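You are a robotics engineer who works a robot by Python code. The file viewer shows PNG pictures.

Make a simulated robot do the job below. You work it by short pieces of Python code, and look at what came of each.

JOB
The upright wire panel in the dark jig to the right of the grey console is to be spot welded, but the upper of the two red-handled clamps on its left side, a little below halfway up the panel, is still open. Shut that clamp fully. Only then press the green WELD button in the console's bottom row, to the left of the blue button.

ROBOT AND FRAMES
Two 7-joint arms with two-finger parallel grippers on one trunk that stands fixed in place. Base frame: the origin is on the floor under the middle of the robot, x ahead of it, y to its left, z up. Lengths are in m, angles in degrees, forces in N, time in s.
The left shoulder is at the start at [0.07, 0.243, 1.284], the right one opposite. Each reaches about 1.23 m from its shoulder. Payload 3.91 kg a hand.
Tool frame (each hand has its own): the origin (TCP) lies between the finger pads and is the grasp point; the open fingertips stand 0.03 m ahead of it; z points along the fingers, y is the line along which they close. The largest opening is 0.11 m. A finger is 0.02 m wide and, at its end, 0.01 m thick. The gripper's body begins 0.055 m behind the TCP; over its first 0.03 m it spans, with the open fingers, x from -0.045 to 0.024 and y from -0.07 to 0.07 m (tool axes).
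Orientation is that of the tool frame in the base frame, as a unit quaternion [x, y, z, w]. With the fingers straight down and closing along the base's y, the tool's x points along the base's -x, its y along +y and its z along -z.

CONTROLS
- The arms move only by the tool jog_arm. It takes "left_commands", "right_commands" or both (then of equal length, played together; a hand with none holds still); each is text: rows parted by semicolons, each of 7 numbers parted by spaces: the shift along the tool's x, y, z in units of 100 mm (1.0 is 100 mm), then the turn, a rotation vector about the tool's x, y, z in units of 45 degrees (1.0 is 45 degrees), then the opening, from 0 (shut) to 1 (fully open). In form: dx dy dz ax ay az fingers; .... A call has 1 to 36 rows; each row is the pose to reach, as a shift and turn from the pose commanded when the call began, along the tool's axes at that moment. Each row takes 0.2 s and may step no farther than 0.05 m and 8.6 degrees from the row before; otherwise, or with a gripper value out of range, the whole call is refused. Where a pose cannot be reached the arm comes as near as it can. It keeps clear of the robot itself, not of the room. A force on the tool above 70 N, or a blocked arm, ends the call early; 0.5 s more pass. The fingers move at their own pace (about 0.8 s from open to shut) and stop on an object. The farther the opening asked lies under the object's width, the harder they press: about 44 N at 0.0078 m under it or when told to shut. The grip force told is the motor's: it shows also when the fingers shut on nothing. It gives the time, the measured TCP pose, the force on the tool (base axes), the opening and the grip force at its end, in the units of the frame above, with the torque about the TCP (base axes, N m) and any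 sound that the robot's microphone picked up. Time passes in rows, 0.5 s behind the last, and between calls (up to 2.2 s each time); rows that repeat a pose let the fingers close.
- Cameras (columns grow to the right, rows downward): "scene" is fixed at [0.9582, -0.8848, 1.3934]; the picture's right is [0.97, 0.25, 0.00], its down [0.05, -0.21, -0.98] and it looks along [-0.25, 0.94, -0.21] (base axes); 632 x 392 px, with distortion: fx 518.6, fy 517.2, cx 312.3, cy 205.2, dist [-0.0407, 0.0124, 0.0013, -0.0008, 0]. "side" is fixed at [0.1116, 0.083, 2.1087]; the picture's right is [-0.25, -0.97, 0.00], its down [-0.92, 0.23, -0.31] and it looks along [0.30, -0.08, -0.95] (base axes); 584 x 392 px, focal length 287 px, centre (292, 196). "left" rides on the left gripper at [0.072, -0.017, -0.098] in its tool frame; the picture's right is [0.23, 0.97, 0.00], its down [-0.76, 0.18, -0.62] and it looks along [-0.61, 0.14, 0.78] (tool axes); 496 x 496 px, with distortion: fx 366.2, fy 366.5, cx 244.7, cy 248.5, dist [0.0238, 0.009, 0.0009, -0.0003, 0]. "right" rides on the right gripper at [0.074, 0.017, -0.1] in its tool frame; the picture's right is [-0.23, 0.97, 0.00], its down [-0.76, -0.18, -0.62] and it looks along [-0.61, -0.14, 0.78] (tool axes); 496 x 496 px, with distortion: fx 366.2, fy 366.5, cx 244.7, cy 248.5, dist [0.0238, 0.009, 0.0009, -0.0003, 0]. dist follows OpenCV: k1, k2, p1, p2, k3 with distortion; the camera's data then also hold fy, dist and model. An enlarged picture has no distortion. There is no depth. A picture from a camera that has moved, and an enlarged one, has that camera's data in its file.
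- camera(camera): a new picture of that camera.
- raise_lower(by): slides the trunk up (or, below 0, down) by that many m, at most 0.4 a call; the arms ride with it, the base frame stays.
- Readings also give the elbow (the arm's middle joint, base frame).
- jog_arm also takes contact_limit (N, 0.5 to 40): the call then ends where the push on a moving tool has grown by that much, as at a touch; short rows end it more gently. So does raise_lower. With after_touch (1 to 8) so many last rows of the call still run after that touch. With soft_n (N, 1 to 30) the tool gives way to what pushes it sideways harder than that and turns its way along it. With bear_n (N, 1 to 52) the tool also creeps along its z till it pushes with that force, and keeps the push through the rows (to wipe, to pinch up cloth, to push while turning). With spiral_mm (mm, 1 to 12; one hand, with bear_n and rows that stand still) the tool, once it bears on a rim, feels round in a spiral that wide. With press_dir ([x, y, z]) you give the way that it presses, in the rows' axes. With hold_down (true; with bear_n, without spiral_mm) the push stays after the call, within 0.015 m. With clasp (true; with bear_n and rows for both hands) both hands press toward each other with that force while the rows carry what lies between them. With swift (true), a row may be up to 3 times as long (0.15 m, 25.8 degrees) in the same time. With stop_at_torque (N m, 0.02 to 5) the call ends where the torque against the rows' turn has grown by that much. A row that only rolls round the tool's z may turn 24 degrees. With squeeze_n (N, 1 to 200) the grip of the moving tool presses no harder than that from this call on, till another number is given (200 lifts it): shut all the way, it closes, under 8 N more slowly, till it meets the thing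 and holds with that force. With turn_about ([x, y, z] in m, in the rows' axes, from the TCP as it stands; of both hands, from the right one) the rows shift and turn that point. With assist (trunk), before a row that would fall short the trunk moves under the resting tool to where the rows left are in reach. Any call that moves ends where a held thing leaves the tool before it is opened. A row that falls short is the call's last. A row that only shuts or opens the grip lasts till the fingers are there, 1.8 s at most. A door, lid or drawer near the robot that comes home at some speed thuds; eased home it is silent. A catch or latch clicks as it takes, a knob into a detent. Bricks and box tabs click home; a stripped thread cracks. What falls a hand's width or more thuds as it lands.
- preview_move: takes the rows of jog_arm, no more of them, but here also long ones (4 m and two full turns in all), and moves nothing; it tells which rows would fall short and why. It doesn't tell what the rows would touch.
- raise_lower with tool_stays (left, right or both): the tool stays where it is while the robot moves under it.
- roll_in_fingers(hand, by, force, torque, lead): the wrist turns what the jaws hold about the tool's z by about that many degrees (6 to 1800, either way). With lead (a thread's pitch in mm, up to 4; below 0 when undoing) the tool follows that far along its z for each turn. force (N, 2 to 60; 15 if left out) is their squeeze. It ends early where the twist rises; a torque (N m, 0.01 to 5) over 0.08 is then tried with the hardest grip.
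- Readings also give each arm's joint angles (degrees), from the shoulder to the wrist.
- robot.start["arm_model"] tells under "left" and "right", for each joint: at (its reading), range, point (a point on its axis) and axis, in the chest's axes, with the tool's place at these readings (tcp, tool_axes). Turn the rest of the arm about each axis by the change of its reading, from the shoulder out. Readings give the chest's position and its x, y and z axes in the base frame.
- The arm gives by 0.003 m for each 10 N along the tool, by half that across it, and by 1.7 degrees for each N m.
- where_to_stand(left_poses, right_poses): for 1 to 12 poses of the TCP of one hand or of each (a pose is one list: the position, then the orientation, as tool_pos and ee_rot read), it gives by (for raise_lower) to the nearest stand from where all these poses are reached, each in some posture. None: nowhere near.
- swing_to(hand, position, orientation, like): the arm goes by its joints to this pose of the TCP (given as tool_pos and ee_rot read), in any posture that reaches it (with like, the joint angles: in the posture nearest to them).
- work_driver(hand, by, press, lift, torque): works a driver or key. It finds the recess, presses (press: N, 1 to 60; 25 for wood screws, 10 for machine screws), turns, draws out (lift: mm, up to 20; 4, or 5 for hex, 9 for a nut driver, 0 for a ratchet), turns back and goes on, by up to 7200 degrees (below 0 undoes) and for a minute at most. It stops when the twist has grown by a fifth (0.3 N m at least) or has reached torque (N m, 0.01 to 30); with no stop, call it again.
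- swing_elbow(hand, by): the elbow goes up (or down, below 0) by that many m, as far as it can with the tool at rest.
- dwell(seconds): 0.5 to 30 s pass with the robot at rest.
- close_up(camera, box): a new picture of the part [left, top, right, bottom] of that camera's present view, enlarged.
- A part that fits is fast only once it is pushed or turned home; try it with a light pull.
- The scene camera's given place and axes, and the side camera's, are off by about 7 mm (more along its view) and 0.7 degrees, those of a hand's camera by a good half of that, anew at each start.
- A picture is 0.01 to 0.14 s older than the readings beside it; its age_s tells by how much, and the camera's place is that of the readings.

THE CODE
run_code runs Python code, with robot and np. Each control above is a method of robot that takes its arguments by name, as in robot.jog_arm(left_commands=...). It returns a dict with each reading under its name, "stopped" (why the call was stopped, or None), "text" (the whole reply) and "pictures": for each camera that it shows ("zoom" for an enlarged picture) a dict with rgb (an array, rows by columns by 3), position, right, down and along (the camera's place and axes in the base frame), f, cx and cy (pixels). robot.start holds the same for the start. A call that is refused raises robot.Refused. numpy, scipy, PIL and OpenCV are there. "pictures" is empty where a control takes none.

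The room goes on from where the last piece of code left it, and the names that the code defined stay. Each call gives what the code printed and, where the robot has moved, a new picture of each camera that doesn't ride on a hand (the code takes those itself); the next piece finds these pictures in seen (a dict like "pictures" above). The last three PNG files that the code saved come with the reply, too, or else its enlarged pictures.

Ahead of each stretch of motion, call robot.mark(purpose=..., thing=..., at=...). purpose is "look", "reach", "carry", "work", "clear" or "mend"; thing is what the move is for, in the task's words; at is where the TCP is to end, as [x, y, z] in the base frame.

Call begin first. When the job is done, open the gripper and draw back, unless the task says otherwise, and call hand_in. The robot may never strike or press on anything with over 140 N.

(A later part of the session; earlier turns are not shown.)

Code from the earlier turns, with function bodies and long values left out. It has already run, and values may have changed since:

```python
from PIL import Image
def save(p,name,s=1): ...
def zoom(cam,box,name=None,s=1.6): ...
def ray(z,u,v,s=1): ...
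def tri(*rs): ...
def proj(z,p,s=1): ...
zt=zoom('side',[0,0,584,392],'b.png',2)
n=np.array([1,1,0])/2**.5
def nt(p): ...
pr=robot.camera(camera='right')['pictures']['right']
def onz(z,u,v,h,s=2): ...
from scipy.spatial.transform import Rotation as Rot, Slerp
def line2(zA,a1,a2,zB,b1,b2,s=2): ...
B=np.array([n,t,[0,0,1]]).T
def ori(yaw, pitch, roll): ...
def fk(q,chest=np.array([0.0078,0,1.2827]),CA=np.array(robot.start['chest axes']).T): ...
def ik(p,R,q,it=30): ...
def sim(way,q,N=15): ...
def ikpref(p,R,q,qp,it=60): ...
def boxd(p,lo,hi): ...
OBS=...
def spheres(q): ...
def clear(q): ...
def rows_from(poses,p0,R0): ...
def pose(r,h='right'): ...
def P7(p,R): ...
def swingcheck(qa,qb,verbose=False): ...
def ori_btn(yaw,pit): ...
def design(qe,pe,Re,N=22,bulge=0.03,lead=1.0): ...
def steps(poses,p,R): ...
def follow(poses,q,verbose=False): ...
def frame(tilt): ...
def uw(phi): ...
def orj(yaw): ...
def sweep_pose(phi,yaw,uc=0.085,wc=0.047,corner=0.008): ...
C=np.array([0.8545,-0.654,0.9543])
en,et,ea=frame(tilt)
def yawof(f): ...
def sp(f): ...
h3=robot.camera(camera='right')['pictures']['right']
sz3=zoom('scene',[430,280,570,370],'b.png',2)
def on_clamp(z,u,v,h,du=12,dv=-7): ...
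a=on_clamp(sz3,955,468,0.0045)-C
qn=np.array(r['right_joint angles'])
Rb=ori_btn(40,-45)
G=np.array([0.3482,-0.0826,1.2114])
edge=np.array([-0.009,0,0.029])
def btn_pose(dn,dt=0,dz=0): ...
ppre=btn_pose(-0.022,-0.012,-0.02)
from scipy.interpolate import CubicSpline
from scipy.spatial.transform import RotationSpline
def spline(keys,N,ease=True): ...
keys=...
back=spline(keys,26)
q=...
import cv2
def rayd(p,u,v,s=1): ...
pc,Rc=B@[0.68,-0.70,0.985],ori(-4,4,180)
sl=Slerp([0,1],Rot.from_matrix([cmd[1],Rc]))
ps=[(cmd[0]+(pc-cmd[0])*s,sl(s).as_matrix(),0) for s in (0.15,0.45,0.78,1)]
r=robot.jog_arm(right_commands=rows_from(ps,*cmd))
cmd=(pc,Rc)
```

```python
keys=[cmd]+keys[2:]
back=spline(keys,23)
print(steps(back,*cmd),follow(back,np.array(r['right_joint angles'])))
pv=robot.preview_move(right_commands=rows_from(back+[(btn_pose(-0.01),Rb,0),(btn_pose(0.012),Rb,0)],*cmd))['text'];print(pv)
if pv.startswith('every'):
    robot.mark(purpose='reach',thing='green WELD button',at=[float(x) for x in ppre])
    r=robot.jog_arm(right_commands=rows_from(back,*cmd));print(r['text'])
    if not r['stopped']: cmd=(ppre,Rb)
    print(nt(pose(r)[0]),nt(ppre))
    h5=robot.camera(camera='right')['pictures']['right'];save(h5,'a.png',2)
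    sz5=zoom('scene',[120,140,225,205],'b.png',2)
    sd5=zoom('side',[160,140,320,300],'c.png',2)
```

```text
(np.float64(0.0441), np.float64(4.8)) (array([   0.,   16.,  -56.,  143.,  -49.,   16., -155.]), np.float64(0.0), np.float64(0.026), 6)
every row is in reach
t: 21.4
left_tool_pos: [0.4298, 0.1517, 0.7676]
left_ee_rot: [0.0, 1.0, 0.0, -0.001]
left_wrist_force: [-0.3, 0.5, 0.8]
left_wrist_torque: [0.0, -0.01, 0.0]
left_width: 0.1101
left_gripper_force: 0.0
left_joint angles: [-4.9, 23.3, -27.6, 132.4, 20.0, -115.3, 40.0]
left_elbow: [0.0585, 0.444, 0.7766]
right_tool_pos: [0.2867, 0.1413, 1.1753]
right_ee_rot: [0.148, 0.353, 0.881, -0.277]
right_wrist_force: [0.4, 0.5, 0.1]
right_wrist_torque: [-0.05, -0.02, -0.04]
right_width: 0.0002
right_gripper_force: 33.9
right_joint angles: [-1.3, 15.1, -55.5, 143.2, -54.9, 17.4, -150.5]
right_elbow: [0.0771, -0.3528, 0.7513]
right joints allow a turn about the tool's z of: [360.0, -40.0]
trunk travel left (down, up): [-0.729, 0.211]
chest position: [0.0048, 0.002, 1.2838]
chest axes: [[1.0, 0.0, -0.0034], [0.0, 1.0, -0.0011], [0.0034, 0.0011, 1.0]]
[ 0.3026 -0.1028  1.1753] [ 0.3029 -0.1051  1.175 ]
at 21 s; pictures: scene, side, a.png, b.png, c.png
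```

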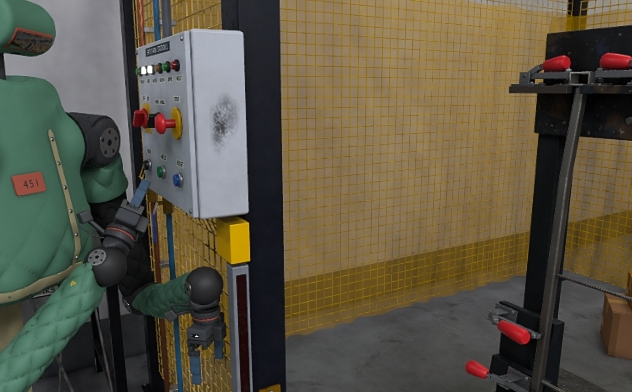

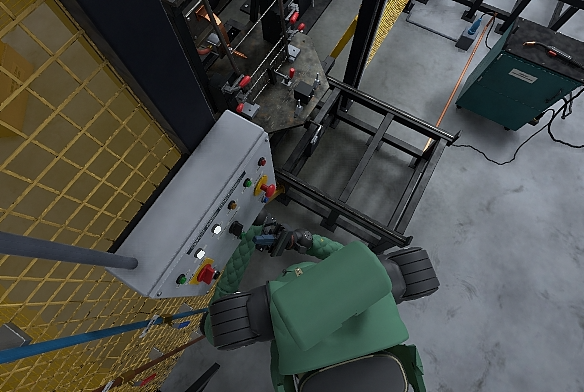

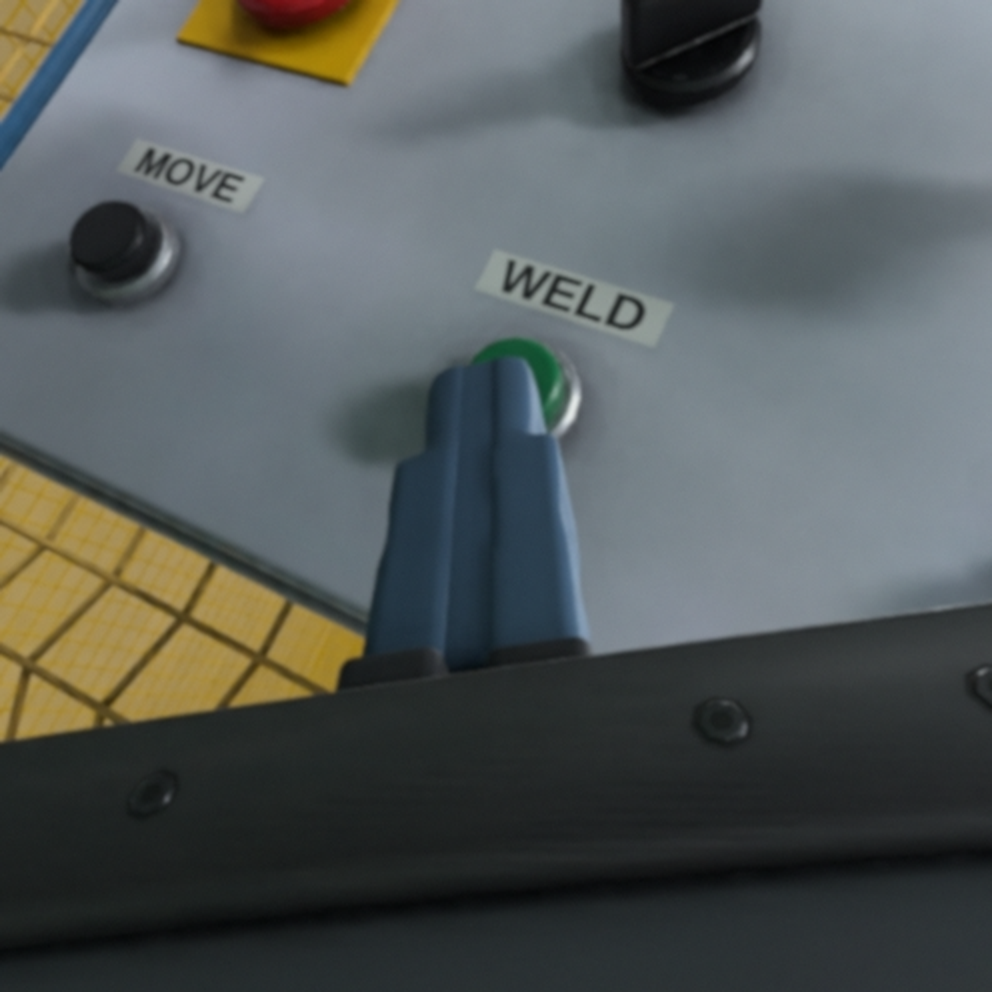

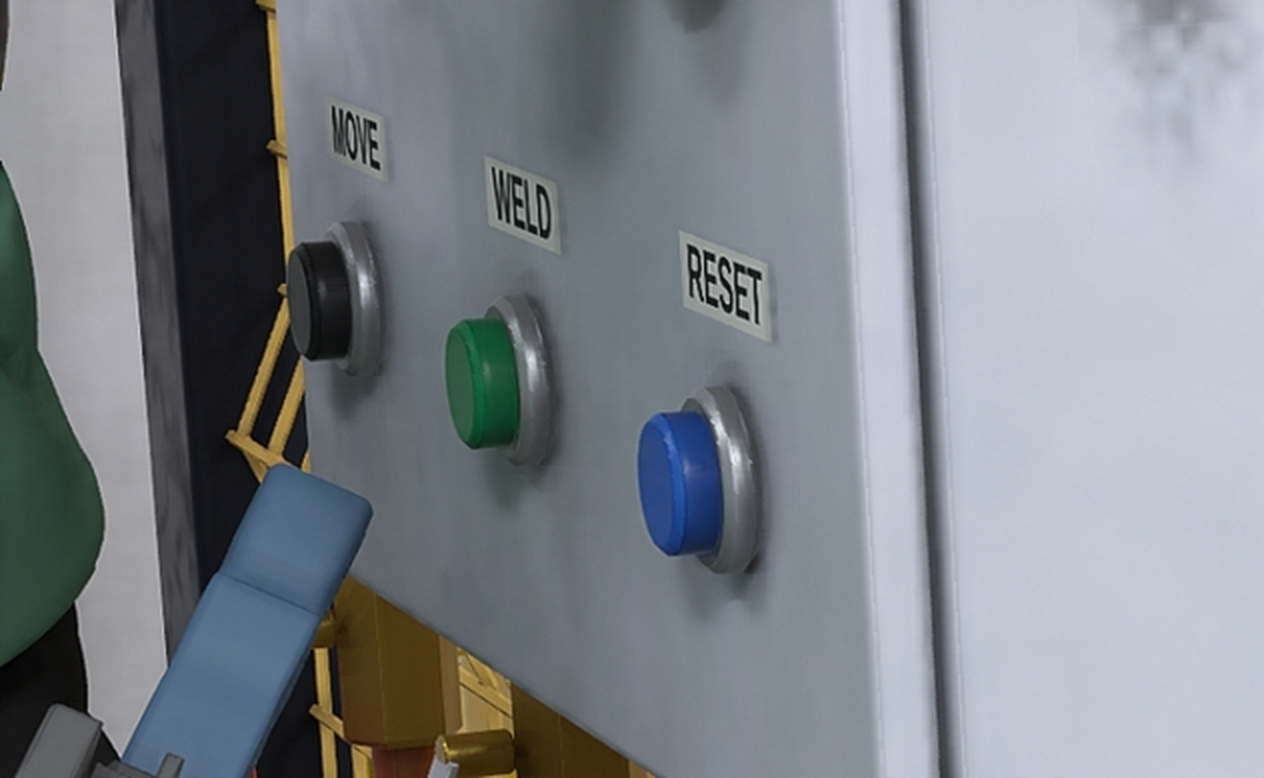

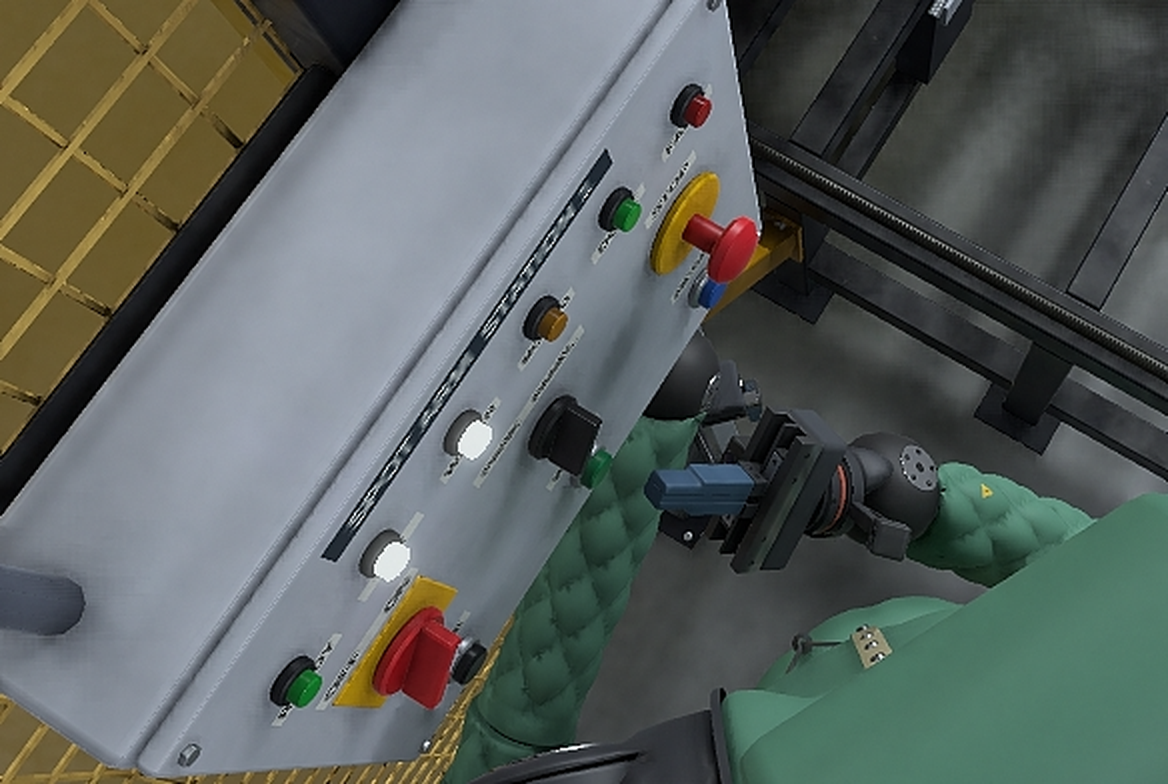

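```python
import os
print(sorted(os.listdir('.')))
zl=zoom('scene',[130,35,200,135],'a.png',2.5)
hz5=zoom('right',[190,110,350,270],'b.png',2)
```

```text
['.link', '.mark', '.new', '.shown', 'a.png', 'b.png', 'c.png', 'now.json', 'pics', 'printed.txt']
at 21 s; pictures: a.png, b.png
```

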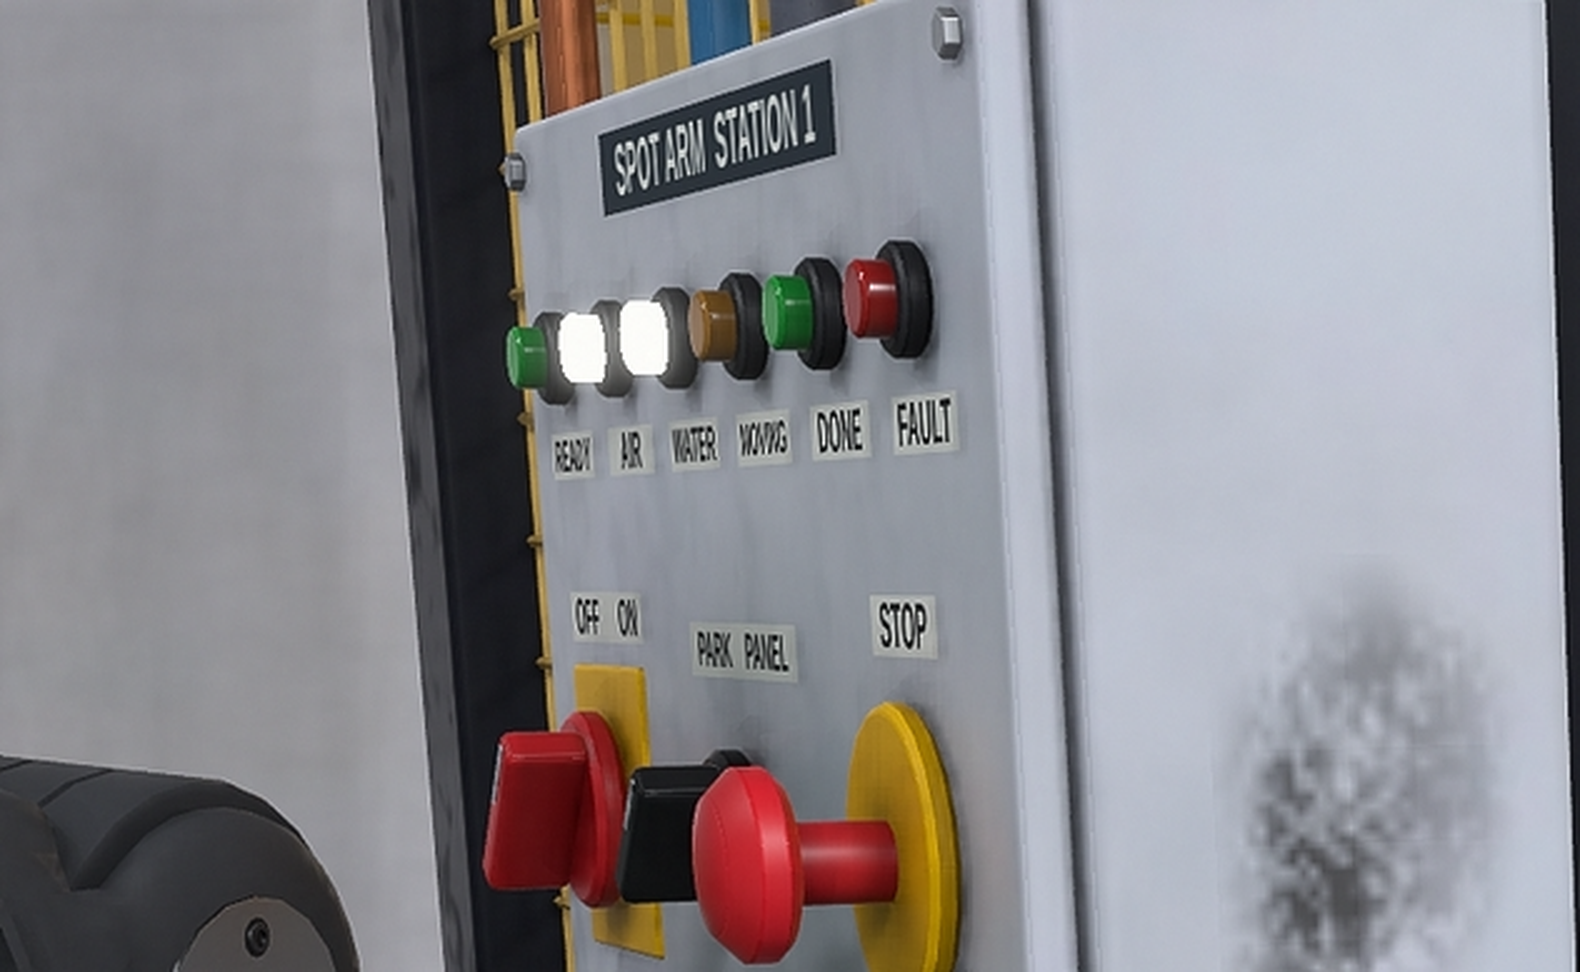

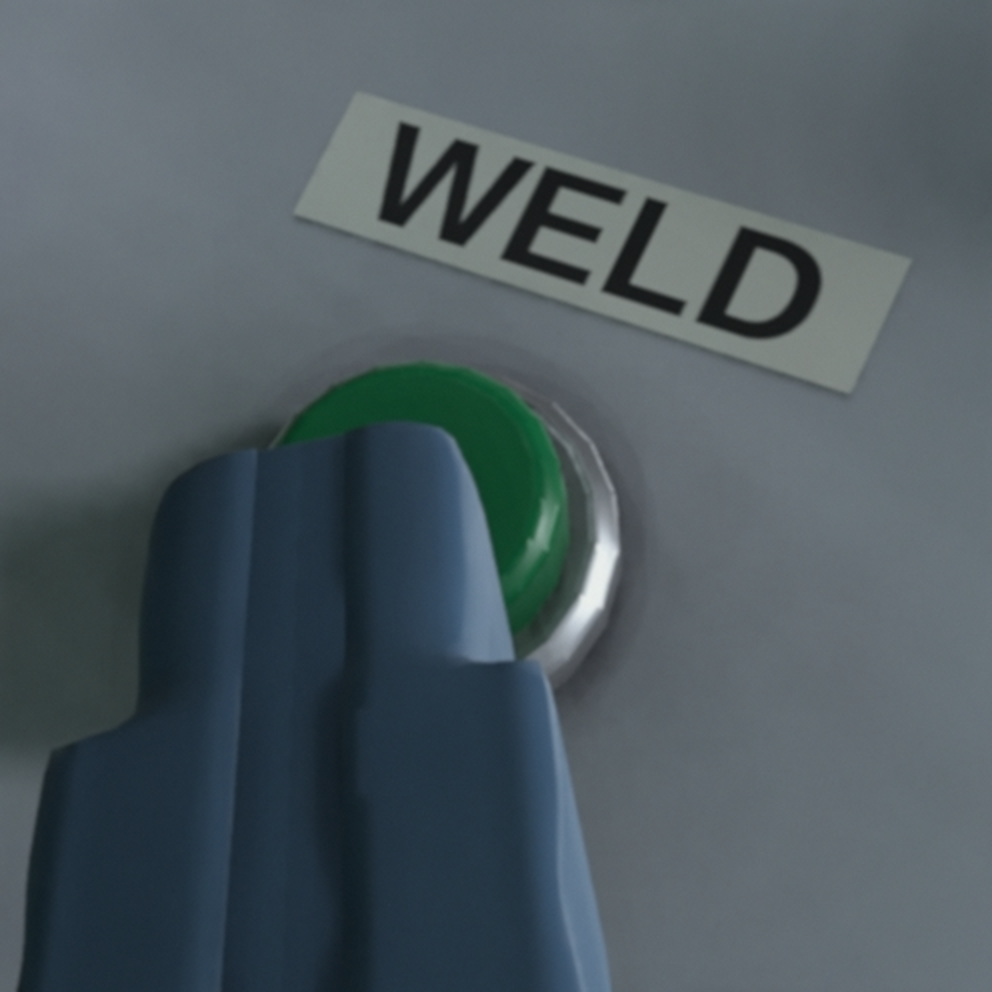

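```python
def lamps():
    p=robot.camera(camera='side')['pictures']['side']['rgb']
    return {k:p[v-1:v+2,u-1:u+2].reshape(-1,3).mean(0).round() for k,(u,v) in {'READY':(182,280),'AIR':(201,254),'WATER':(218,229),'MOVING':(233,206),'DONE':(248,184),'FAULT':(263,162)}.items()}
print(lamps())
for i in range(2):
    r=robot.dwell(seconds=0.5);print(r['t'],lamps())
pm,Rm=pose(r)
print('edge in scene',proj(sz5,pm+Rm@[-0.01,0.01,0.03],2),proj(sz5,pm+Rm@[0.01,0.01,0.03],2),proj(sz5,pm+Rm@[0.01,-0.01,0.03],2),proj(sz5,pm+Rm@[-0.01,-0.01,0.03],2))
g,e=tri(ray(hz5,400-6,492-31,2),ray(sz5,461,385,2));print(nt(g),e,G)
g,e=tri(ray(hz5,400,492,2),ray(sz5,461,385,2));print(nt(g),e,G)
```

```text
{'READY': array([16., 70., 28.]), 'AIR': array([226., 232., 232.]), 'WATER': array([226., 232., 231.]), 'MOVING': array([69., 49., 19.]), 'DONE': array([21., 72., 32.]), 'FAULT': array([65., 18., 20.])}
21.9 {'READY': array([17., 70., 28.]), 'AIR': array([226., 232., 232.]), 'WATER': array([226., 231., 231.]), 'MOVING': array([69., 49., 21.]), 'DONE': array([21., 72., 31.]), 'FAULT': array([64., 18., 20.])}
22.4 {'READY': array([16., 70., 28.]), 'AIR': array([226., 232., 231.]), 'WATER': array([226., 232., 232.]), 'MOVING': array([68., 49., 20.]), 'DONE': array([21., 72., 32.]), 'FAULT': array([64., 18., 19.])}
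edge in scene [398.573 471.436] [299.5119 427.6387] [283.8796 470.8288] [381.654  513.8416]
[ 0.3446 -0.0815  1.211 ] [0.0006, 0.0006] [ 0.3482 -0.0826  1.2114]
[ 0.3449 -0.0825  1.2101] [0.0006, 0.0006] [ 0.3482 -0.0826  1.2114]
at 22 s; pictures: scene, side
```

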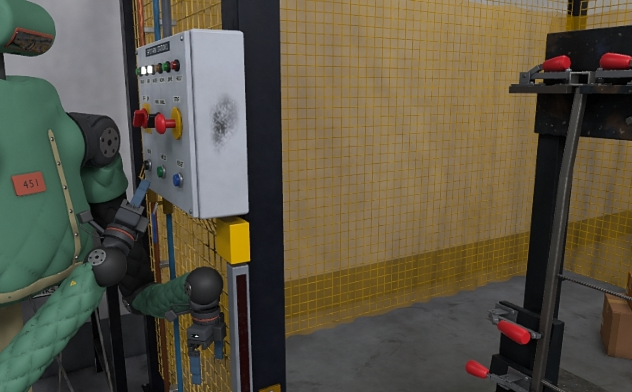

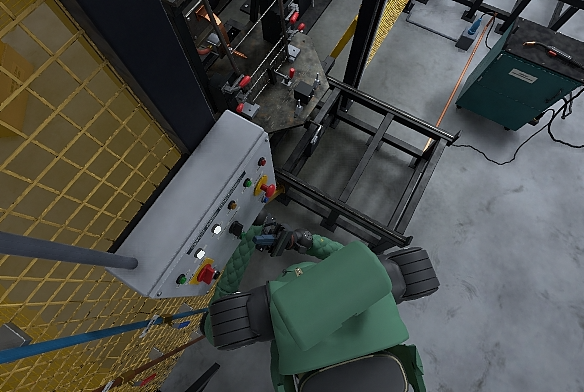

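```python
G=np.array([0.3465,-0.0822,1.211])
ps=[(btn_pose(*a),Rb,0) for a in ((-0.017,-0.007,-0.012),(-0.012,-0.003,-0.004),(-0.007,-0.001,0),(-0.003,-0.001,0),(0,-0.001,0),(0.003,-0.001,0),(0.006,-0.001,0),(0.009,-0.001,0),(0.012,-0.001,0),(0.015,-0.001,0))]
robot.mark(purpose='work',thing='green WELD button',at=[float(x) for x in btn_pose(0.006)])
r=robot.jog_arm(right_commands=rows_from(ps,*cmd),contact_limit=14);print(r['text'])
pm,Rm=pose(r);print(nt(pm+Rm@edge)-G,nt(np.array(r['right_wrist_force'])),lamps())
sz6=zoom('scene',[120,140,225,205],'b.png',2)
zl=zoom('scene',[130,35,200,135],'a.png',1.5)
```

```text
t: 25.5
left_tool_pos: [0.4301, 0.1517, 0.7676]
left_ee_rot: [0.0, 1.0, 0.0, -0.001]
left_wrist_force: [0.2, -0.7, 0.0]
left_wrist_torque: [0.04, 0.0, 0.0]
left_width: 0.1101
left_gripper_force: 0.1
left_joint angles: [-4.8, 23.3, -27.6, 132.4, 20.0, -115.3, 39.9]
left_elbow: [0.0585, 0.444, 0.7766]
right_tool_pos: [0.2984, 0.1681, 1.1962]
right_ee_rot: [0.141, 0.354, 0.881, -0.281]
right_wrist_force: [-4.2, -2.3, -0.7]
right_wrist_torque: [0.05, -0.09, 0.09]
right_width: 0.0002
right_gripper_force: 33.5
right_joint angles: [4.8, 12.6, -58.6, 141.7, -57.0, 12.8, -147.2]
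right_elbow: [0.134, -0.3302, 0.7544]
right joints allow a turn about the tool's z of: [360.0, -40.0]
trunk travel left (down, up): [-0.729, 0.211]
chest position: [0.0048, 0.002, 1.2838]
chest axes: [[1.0, 0.0001, -0.0033], [-0.0001, 1.0, -0.001], [0.0033, 0.001, 1.0]]
heard: click
stopped in row 10 (right hand): the force on the tool changed by as much as was asked; the commanded pose now lies on the row's line, as far along as the tool got
[0.0064 0.0009 0.0018] [-4.5962  1.3435 -0.7   ] {'READY': array([17., 70., 28.]), 'AIR': array([225., 231., 231.]), 'WATER': array([226., 232., 232.]), 'MOVING': array([69., 49., 20.]), 'DONE': array([21., 71., 31.]), 'FAULT': array([64., 18., 19.])}
at 26 s; pictures: scene, side, b.png, a.png
```

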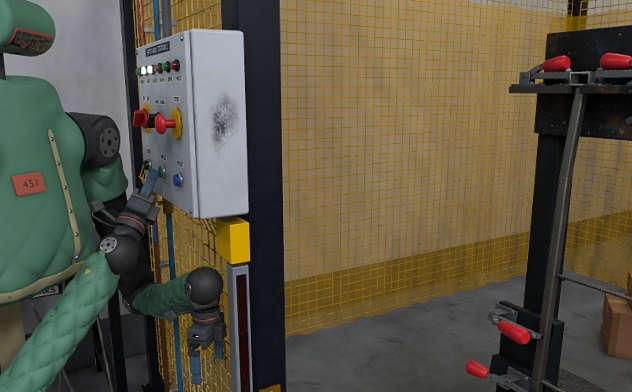

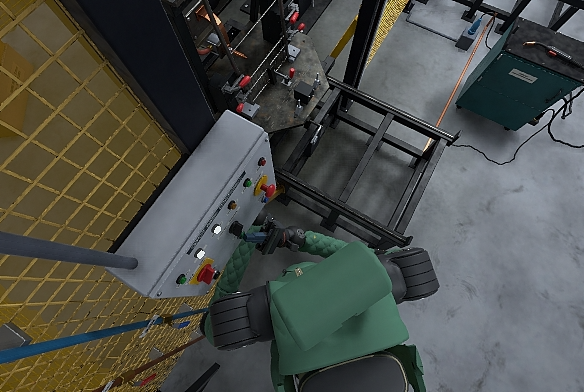

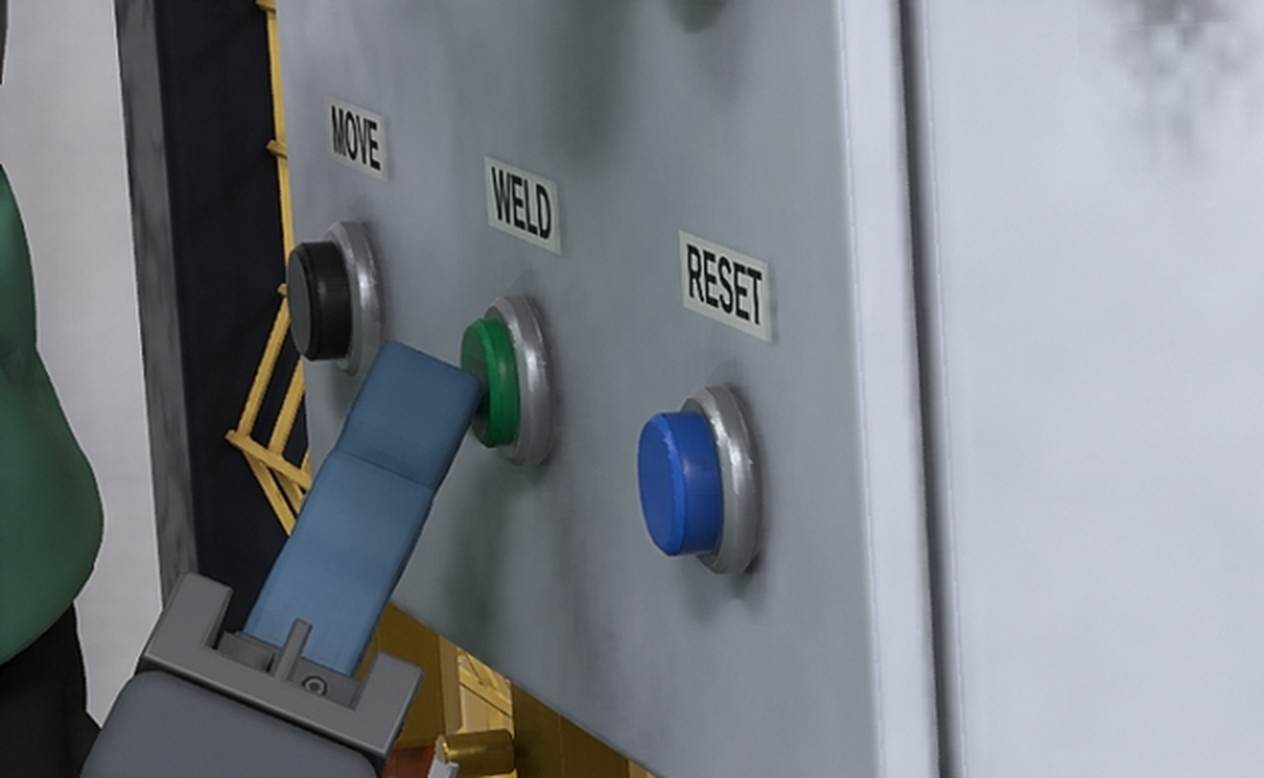

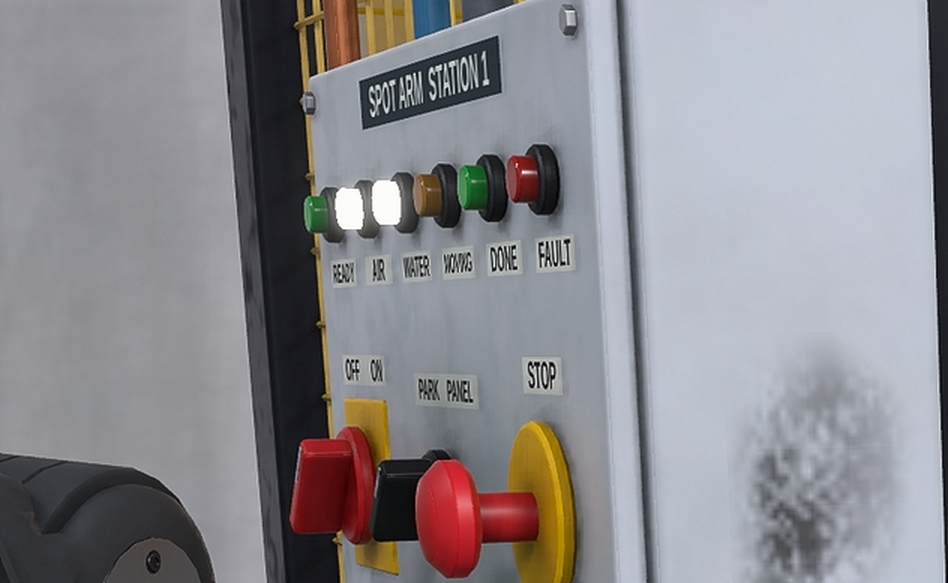

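```python
pm,Rm=pose(r)
tgt=btn_pose(-0.022,-0.012,-0.018)
ps=[(pm-n*0.008,Rm,0),(pm-n*0.018+(tgt-pm+n*0.028)*0.35,Rm,0),(tgt,Rm,0)]
robot.mark(purpose='clear',thing='green WELD button',at=[float(x) for x in tgt])
r=robot.jog_arm(right_commands=rows_from(ps,pm,Rm));print(r['text']);print(lamps())
zl=zoom('scene',[120,35,220,205],'a.png',2)
zj=zoom('side',[170,0,340,130],'b.png',2)
```

```text
t: 26.7
left_tool_pos: [0.4295, 0.1516, 0.7678]
left_ee_rot: [-0.001, 1.0, 0.0, -0.001]
left_wrist_force: [-0.4, 0.4, -0.3]
left_wrist_torque: [-0.01, -0.03, -0.03]
left_width: 0.1101
left_gripper_force: 0.0
left_joint angles: [-4.9, 23.3, -27.6, 132.4, 20.0, -115.2, 39.9]
left_elbow: [0.0585, 0.444, 0.7766]
right_tool_pos: [0.2874, 0.1387, 1.1758]
right_ee_rot: [0.147, 0.353, 0.881, -0.278]
right_wrist_force: [-0.3, 0.3, 0.9]
right_wrist_torque: [-0.02, 0.01, 0.0]
right_width: 0.0002
right_gripper_force: 34.0
right_joint angles: [-1.6, 15.1, -55.1, 143.5, -55.7, 17.6, -149.4]
right_elbow: [0.077, -0.3538, 0.753]
right joints allow a turn about the tool's z of: [360.0, -40.0]
trunk travel left (down, up): [-0.729, 0.211]
chest position: [0.003, 0.002, 1.2828]
chest axes: [[1.0, 0.0003, -0.0028], [-0.0003, 1.0, -0.0008], [0.0028, 0.0008, 1.0]]
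{'READY': array([16., 70., 28.]), 'AIR': array([225., 231., 232.]), 'WATER': array([225., 232., 231.]), 'MOVING': array([68., 49., 20.]), 'DONE': array([21., 72., 32.]), 'FAULT': array([64., 18., 20.])}
at 27 s; pictures: scene, side, a.png, b.png
```

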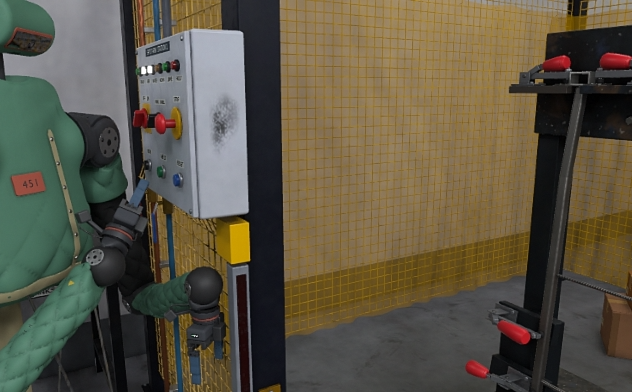

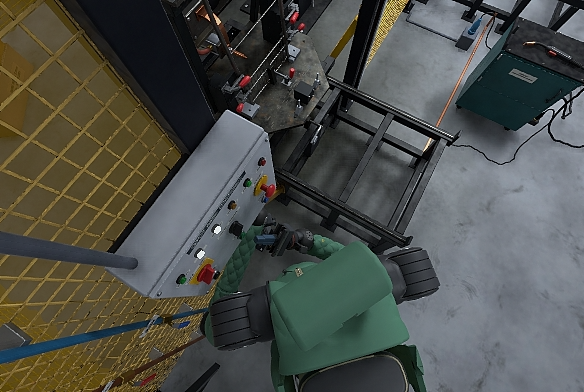

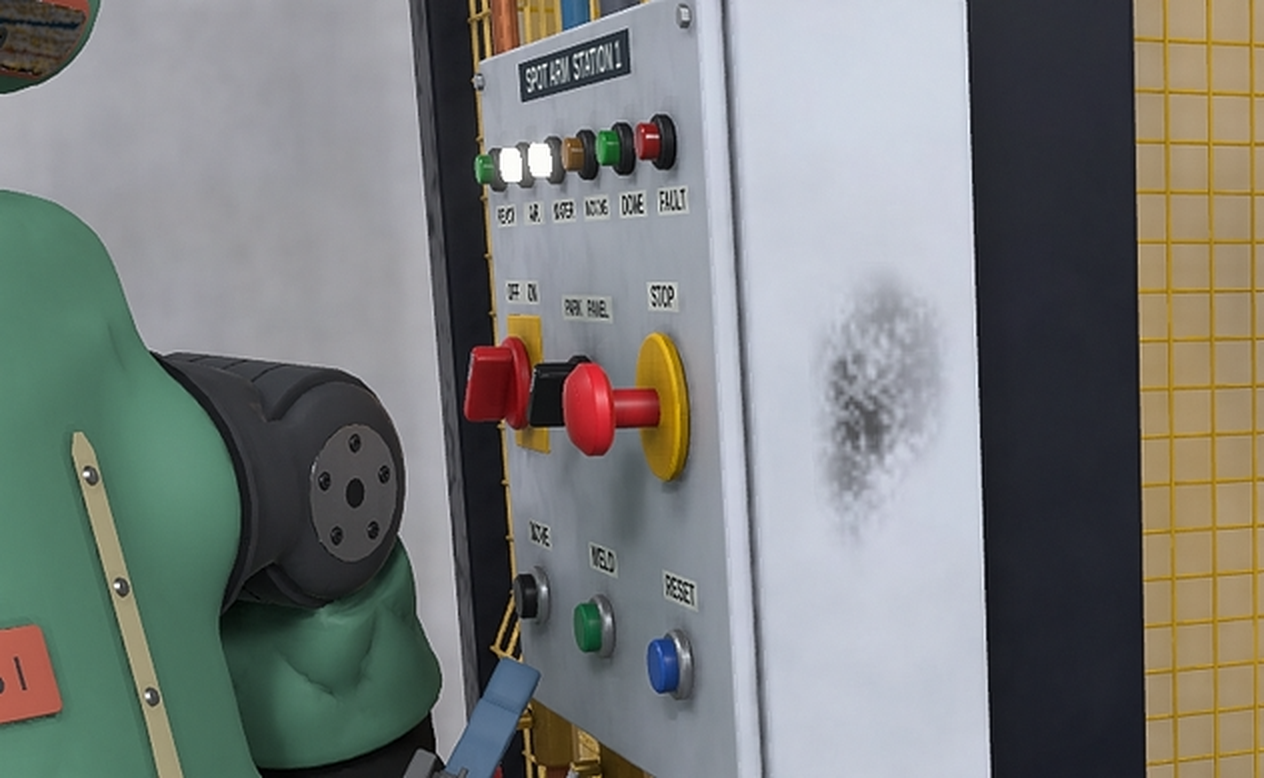

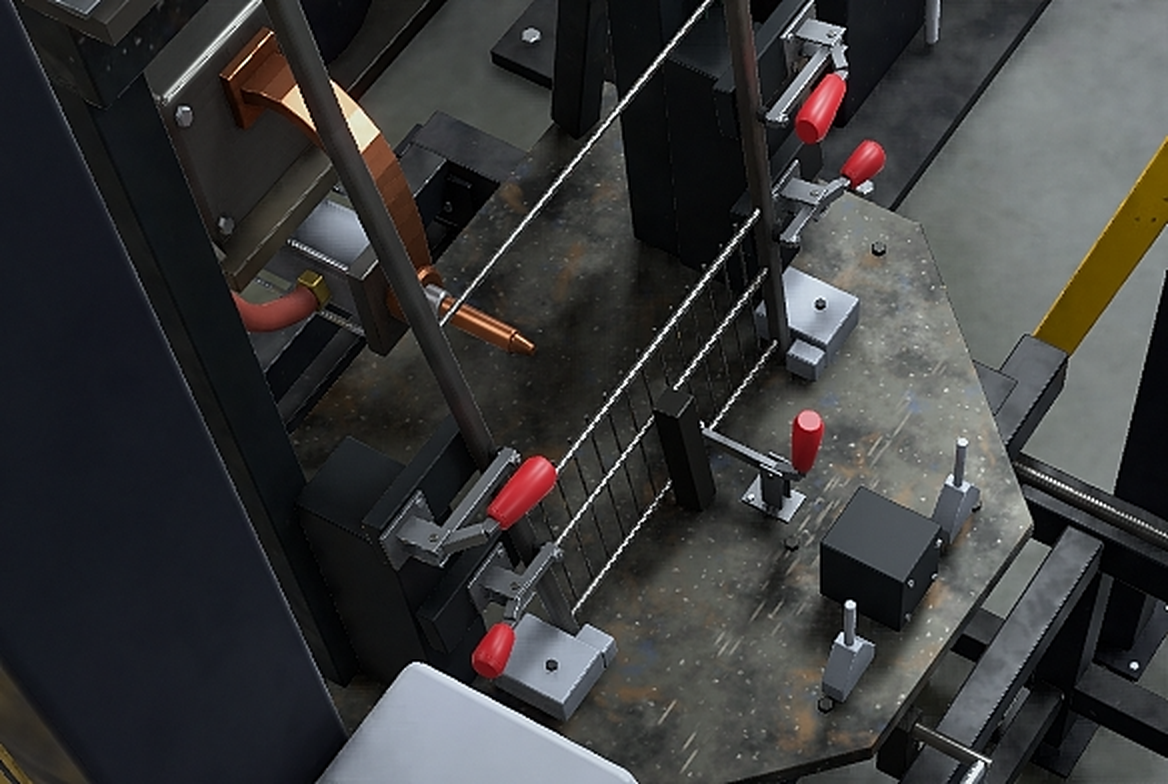

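```python
base=robot.camera(camera='side')['pictures']['side']['rgb'].astype(int)
for d in (1.5,3):
    r=robot.dwell(seconds=d);print(r['t'],r.get('heard'),lamps())
now_=robot.camera(camera='side')['pictures']['side']['rgb'].astype(int)
st=robot.start['pictures']['side']['rgb'].astype(int)
Image.fromarray(np.clip(np.abs(now_-st)*3,0,255).astype(np.uint8)).resize((1168,784)).save('a.png')
sc=robot.camera(camera='scene')['pictures']['scene']['rgb'].astype(int)
Image.fromarray(np.clip(np.abs(sc-robot.start['pictures']['scene']['rgb'].astype(int))*3,0,255).astype(np.uint8)).resize((1264,784)).save('b.png')
print(np.abs(now_-base).max())
```

```text
28.2 None {'READY': array([16., 69., 28.]), 'AIR': array([225., 231., 232.]), 'WATER': array([226., 232., 232.]), 'MOVING': array([69., 49., 20.]), 'DONE': array([21., 72., 33.]), 'FAULT': array([64., 18., 19.])}
31.2 None {'READY': array([16., 70., 27.]), 'AIR': array([226., 231., 232.]), 'WATER': array([226., 232., 233.]), 'MOVING': array([69., 49., 20.]), 'DONE': array([21., 72., 32.]), 'FAULT': array([65., 18., 20.])}
198
at 31 s; pictures: scene, side, a.png, b.png
```

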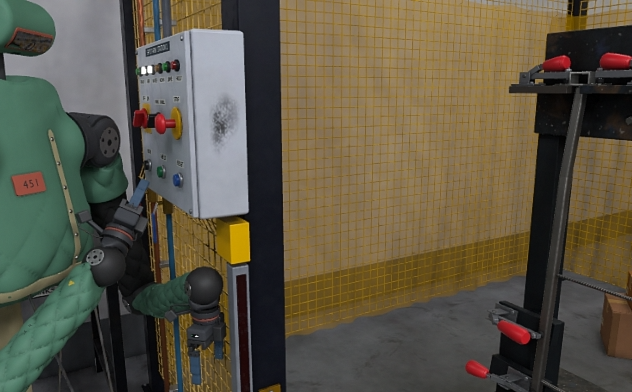

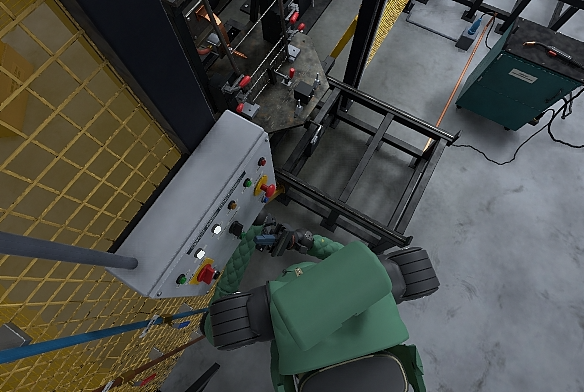

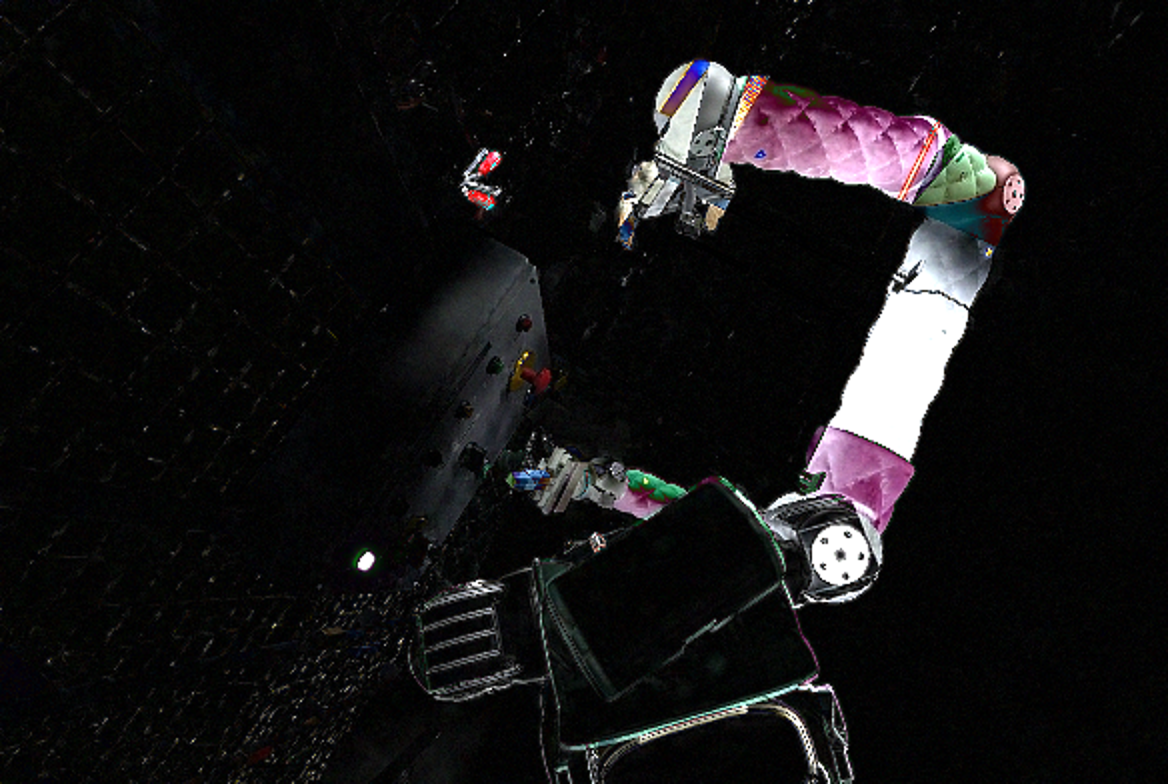

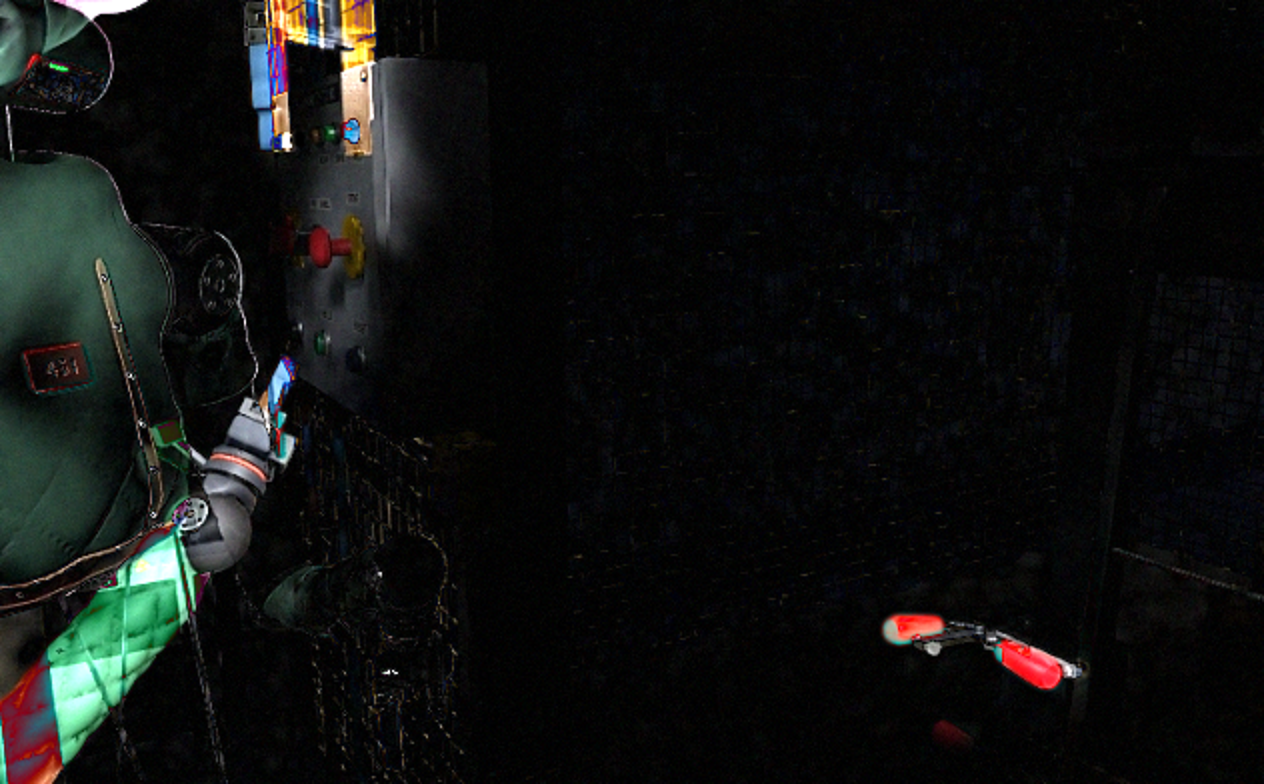

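```python
pm,Rm=pose(r)
end=B@[0.262,-0.25,1.085]
ps=[(pm+(end-pm)*s,Rm,g) for s,g in ((0.08,0),(0.25,0.2),(0.46,0.5),(0.68,0.8),(0.87,1),(1,1))]
print(steps(ps,pm,Rm),follow(ps,np.array(r['right_joint angles']),True))
pv=robot.preview_move(right_commands=rows_from(ps,pm,Rm))['text'];print(pv)
if pv.startswith('every'):
    robot.mark(purpose='clear',thing='green WELD button',at=[float(x) for x in end])
    r=robot.jog_arm(right_commands=rows_from(ps,pm,Rm));print(r['text']);print(lamps())
    zl=zoom('scene',[90,25,260,290],'a.png',2)
    zj=zoom('scene',[430,280,570,390],'b.png',2)
```

```text
[  -3.   15.  -52.  143.  -54.   20. -150.] [-0.21 -0.3   0.75] [ 0.3  -0.12  1.17] [0.54 0.45 0.71] 0.04
[  -6.   17.  -48.  142.  -50.   25. -151.] [-0.23 -0.29  0.76] [ 0.29 -0.14  1.15] [0.54 0.45 0.71] 0.031
[  -9.   18.  -42.  141.  -46.   30. -152.] [-0.26 -0.29  0.76] [ 0.28 -0.17  1.13] [0.54 0.45 0.71] 0.038
[ -11.   20.  -37.  140.  -42.   35. -153.] [-0.28 -0.28  0.77] [ 0.27 -0.2   1.11] [0.54 0.45 0.71] 0.05
[ -12.   21.  -33.  138.  -39.   39. -154.] [-0.3  -0.29  0.78] [ 0.27 -0.23  1.1 ] [0.54 0.45 0.71] 0.058
[ -13.   21.  -30.  137.  -36.   42. -154.] [-0.31 -0.29  0.78] [ 0.26 -0.25  1.08] [0.54 0.45 0.71] 0.056
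(np.float64(0.0387), np.float64(0.0)) (array([ -13.,   21.,  -30.,  137.,  -36.,   42., -154.]), np.float64(0.0), np.float64(0.031), 5)
every row is in reach
t: 32.9
left_tool_pos: [0.4283, 0.1515, 0.7686]
left_ee_rot: [0.0, 1.0, 0.0, -0.001]
left_wrist_force: [1.0, 0.8, -0.2]
left_wrist_torque: [0.02, 0.0, -0.07]
left_width: 0.1101
left_gripper_force: 0.0
left_joint angles: [-4.8, 23.3, -27.6, 132.4, 20.0, -115.3, 39.9]
left_elbow: [0.0585, 0.444, 0.7766]
right_tool_pos: [0.3617, 0.0076, 1.0857]
right_ee_rot: [0.147, 0.353, 0.881, -0.279]
right_wrist_force: [-0.5, 0.1, 0.1]
right_wrist_torque: [-0.04, -0.02, -0.01]
right_width: 0.11
right_gripper_force: 0.0
right_joint angles: [-13.3, 21.7, -30.3, 137.7, -36.5, 41.7, -154.4]
right_elbow: [-0.0162, -0.4259, 0.7788]
right joints allow a turn about the tool's z of: [360.0, -40.0]
trunk travel left (down, up): [-0.729, 0.211]
chest position: [0.0053, -0.0002, 1.2832]
chest axes: [[1.0, 0.0, -0.0031], [0.0, 1.0, -0.0003], [0.0031, 0.0003, 1.0]]
{'READY': array([17., 71., 28.]), 'AIR': array([226., 231., 232.]), 'WATER': array([226., 232., 232.]), 'MOVING': array([68., 49., 21.]), 'DONE': array([21., 72., 32.]), 'FAULT': array([61., 17., 19.])}
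at 33 s; pictures: scene, side, a.png, b.png
```

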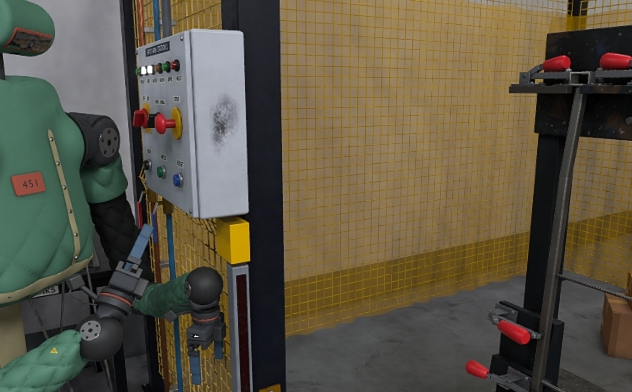

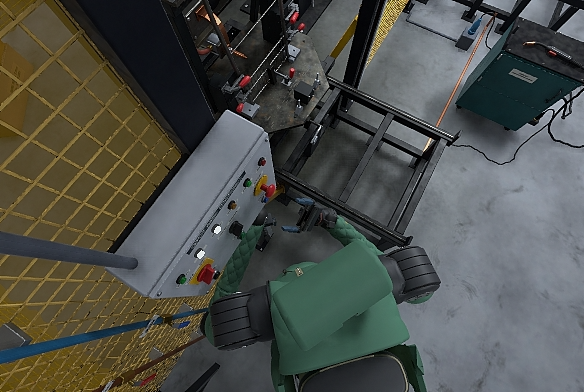

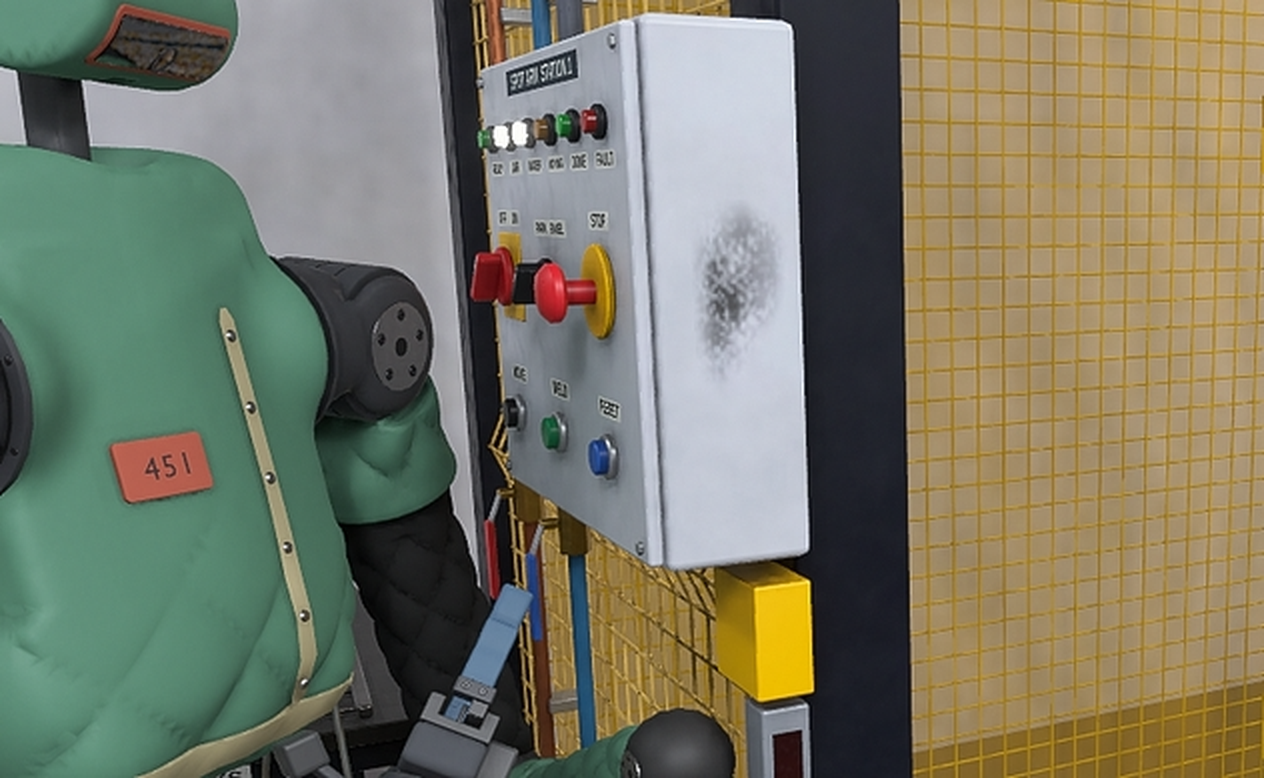

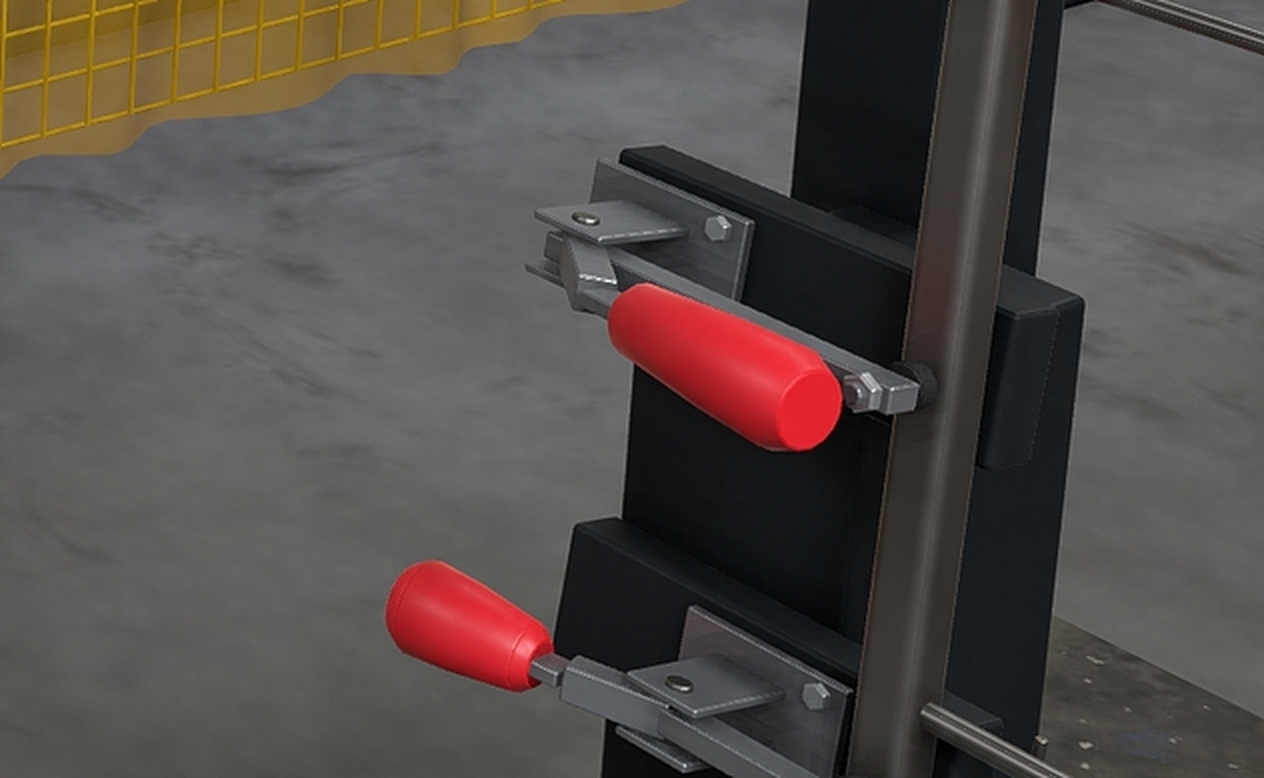

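Request:
hand_in()

```text
Handed in.
```

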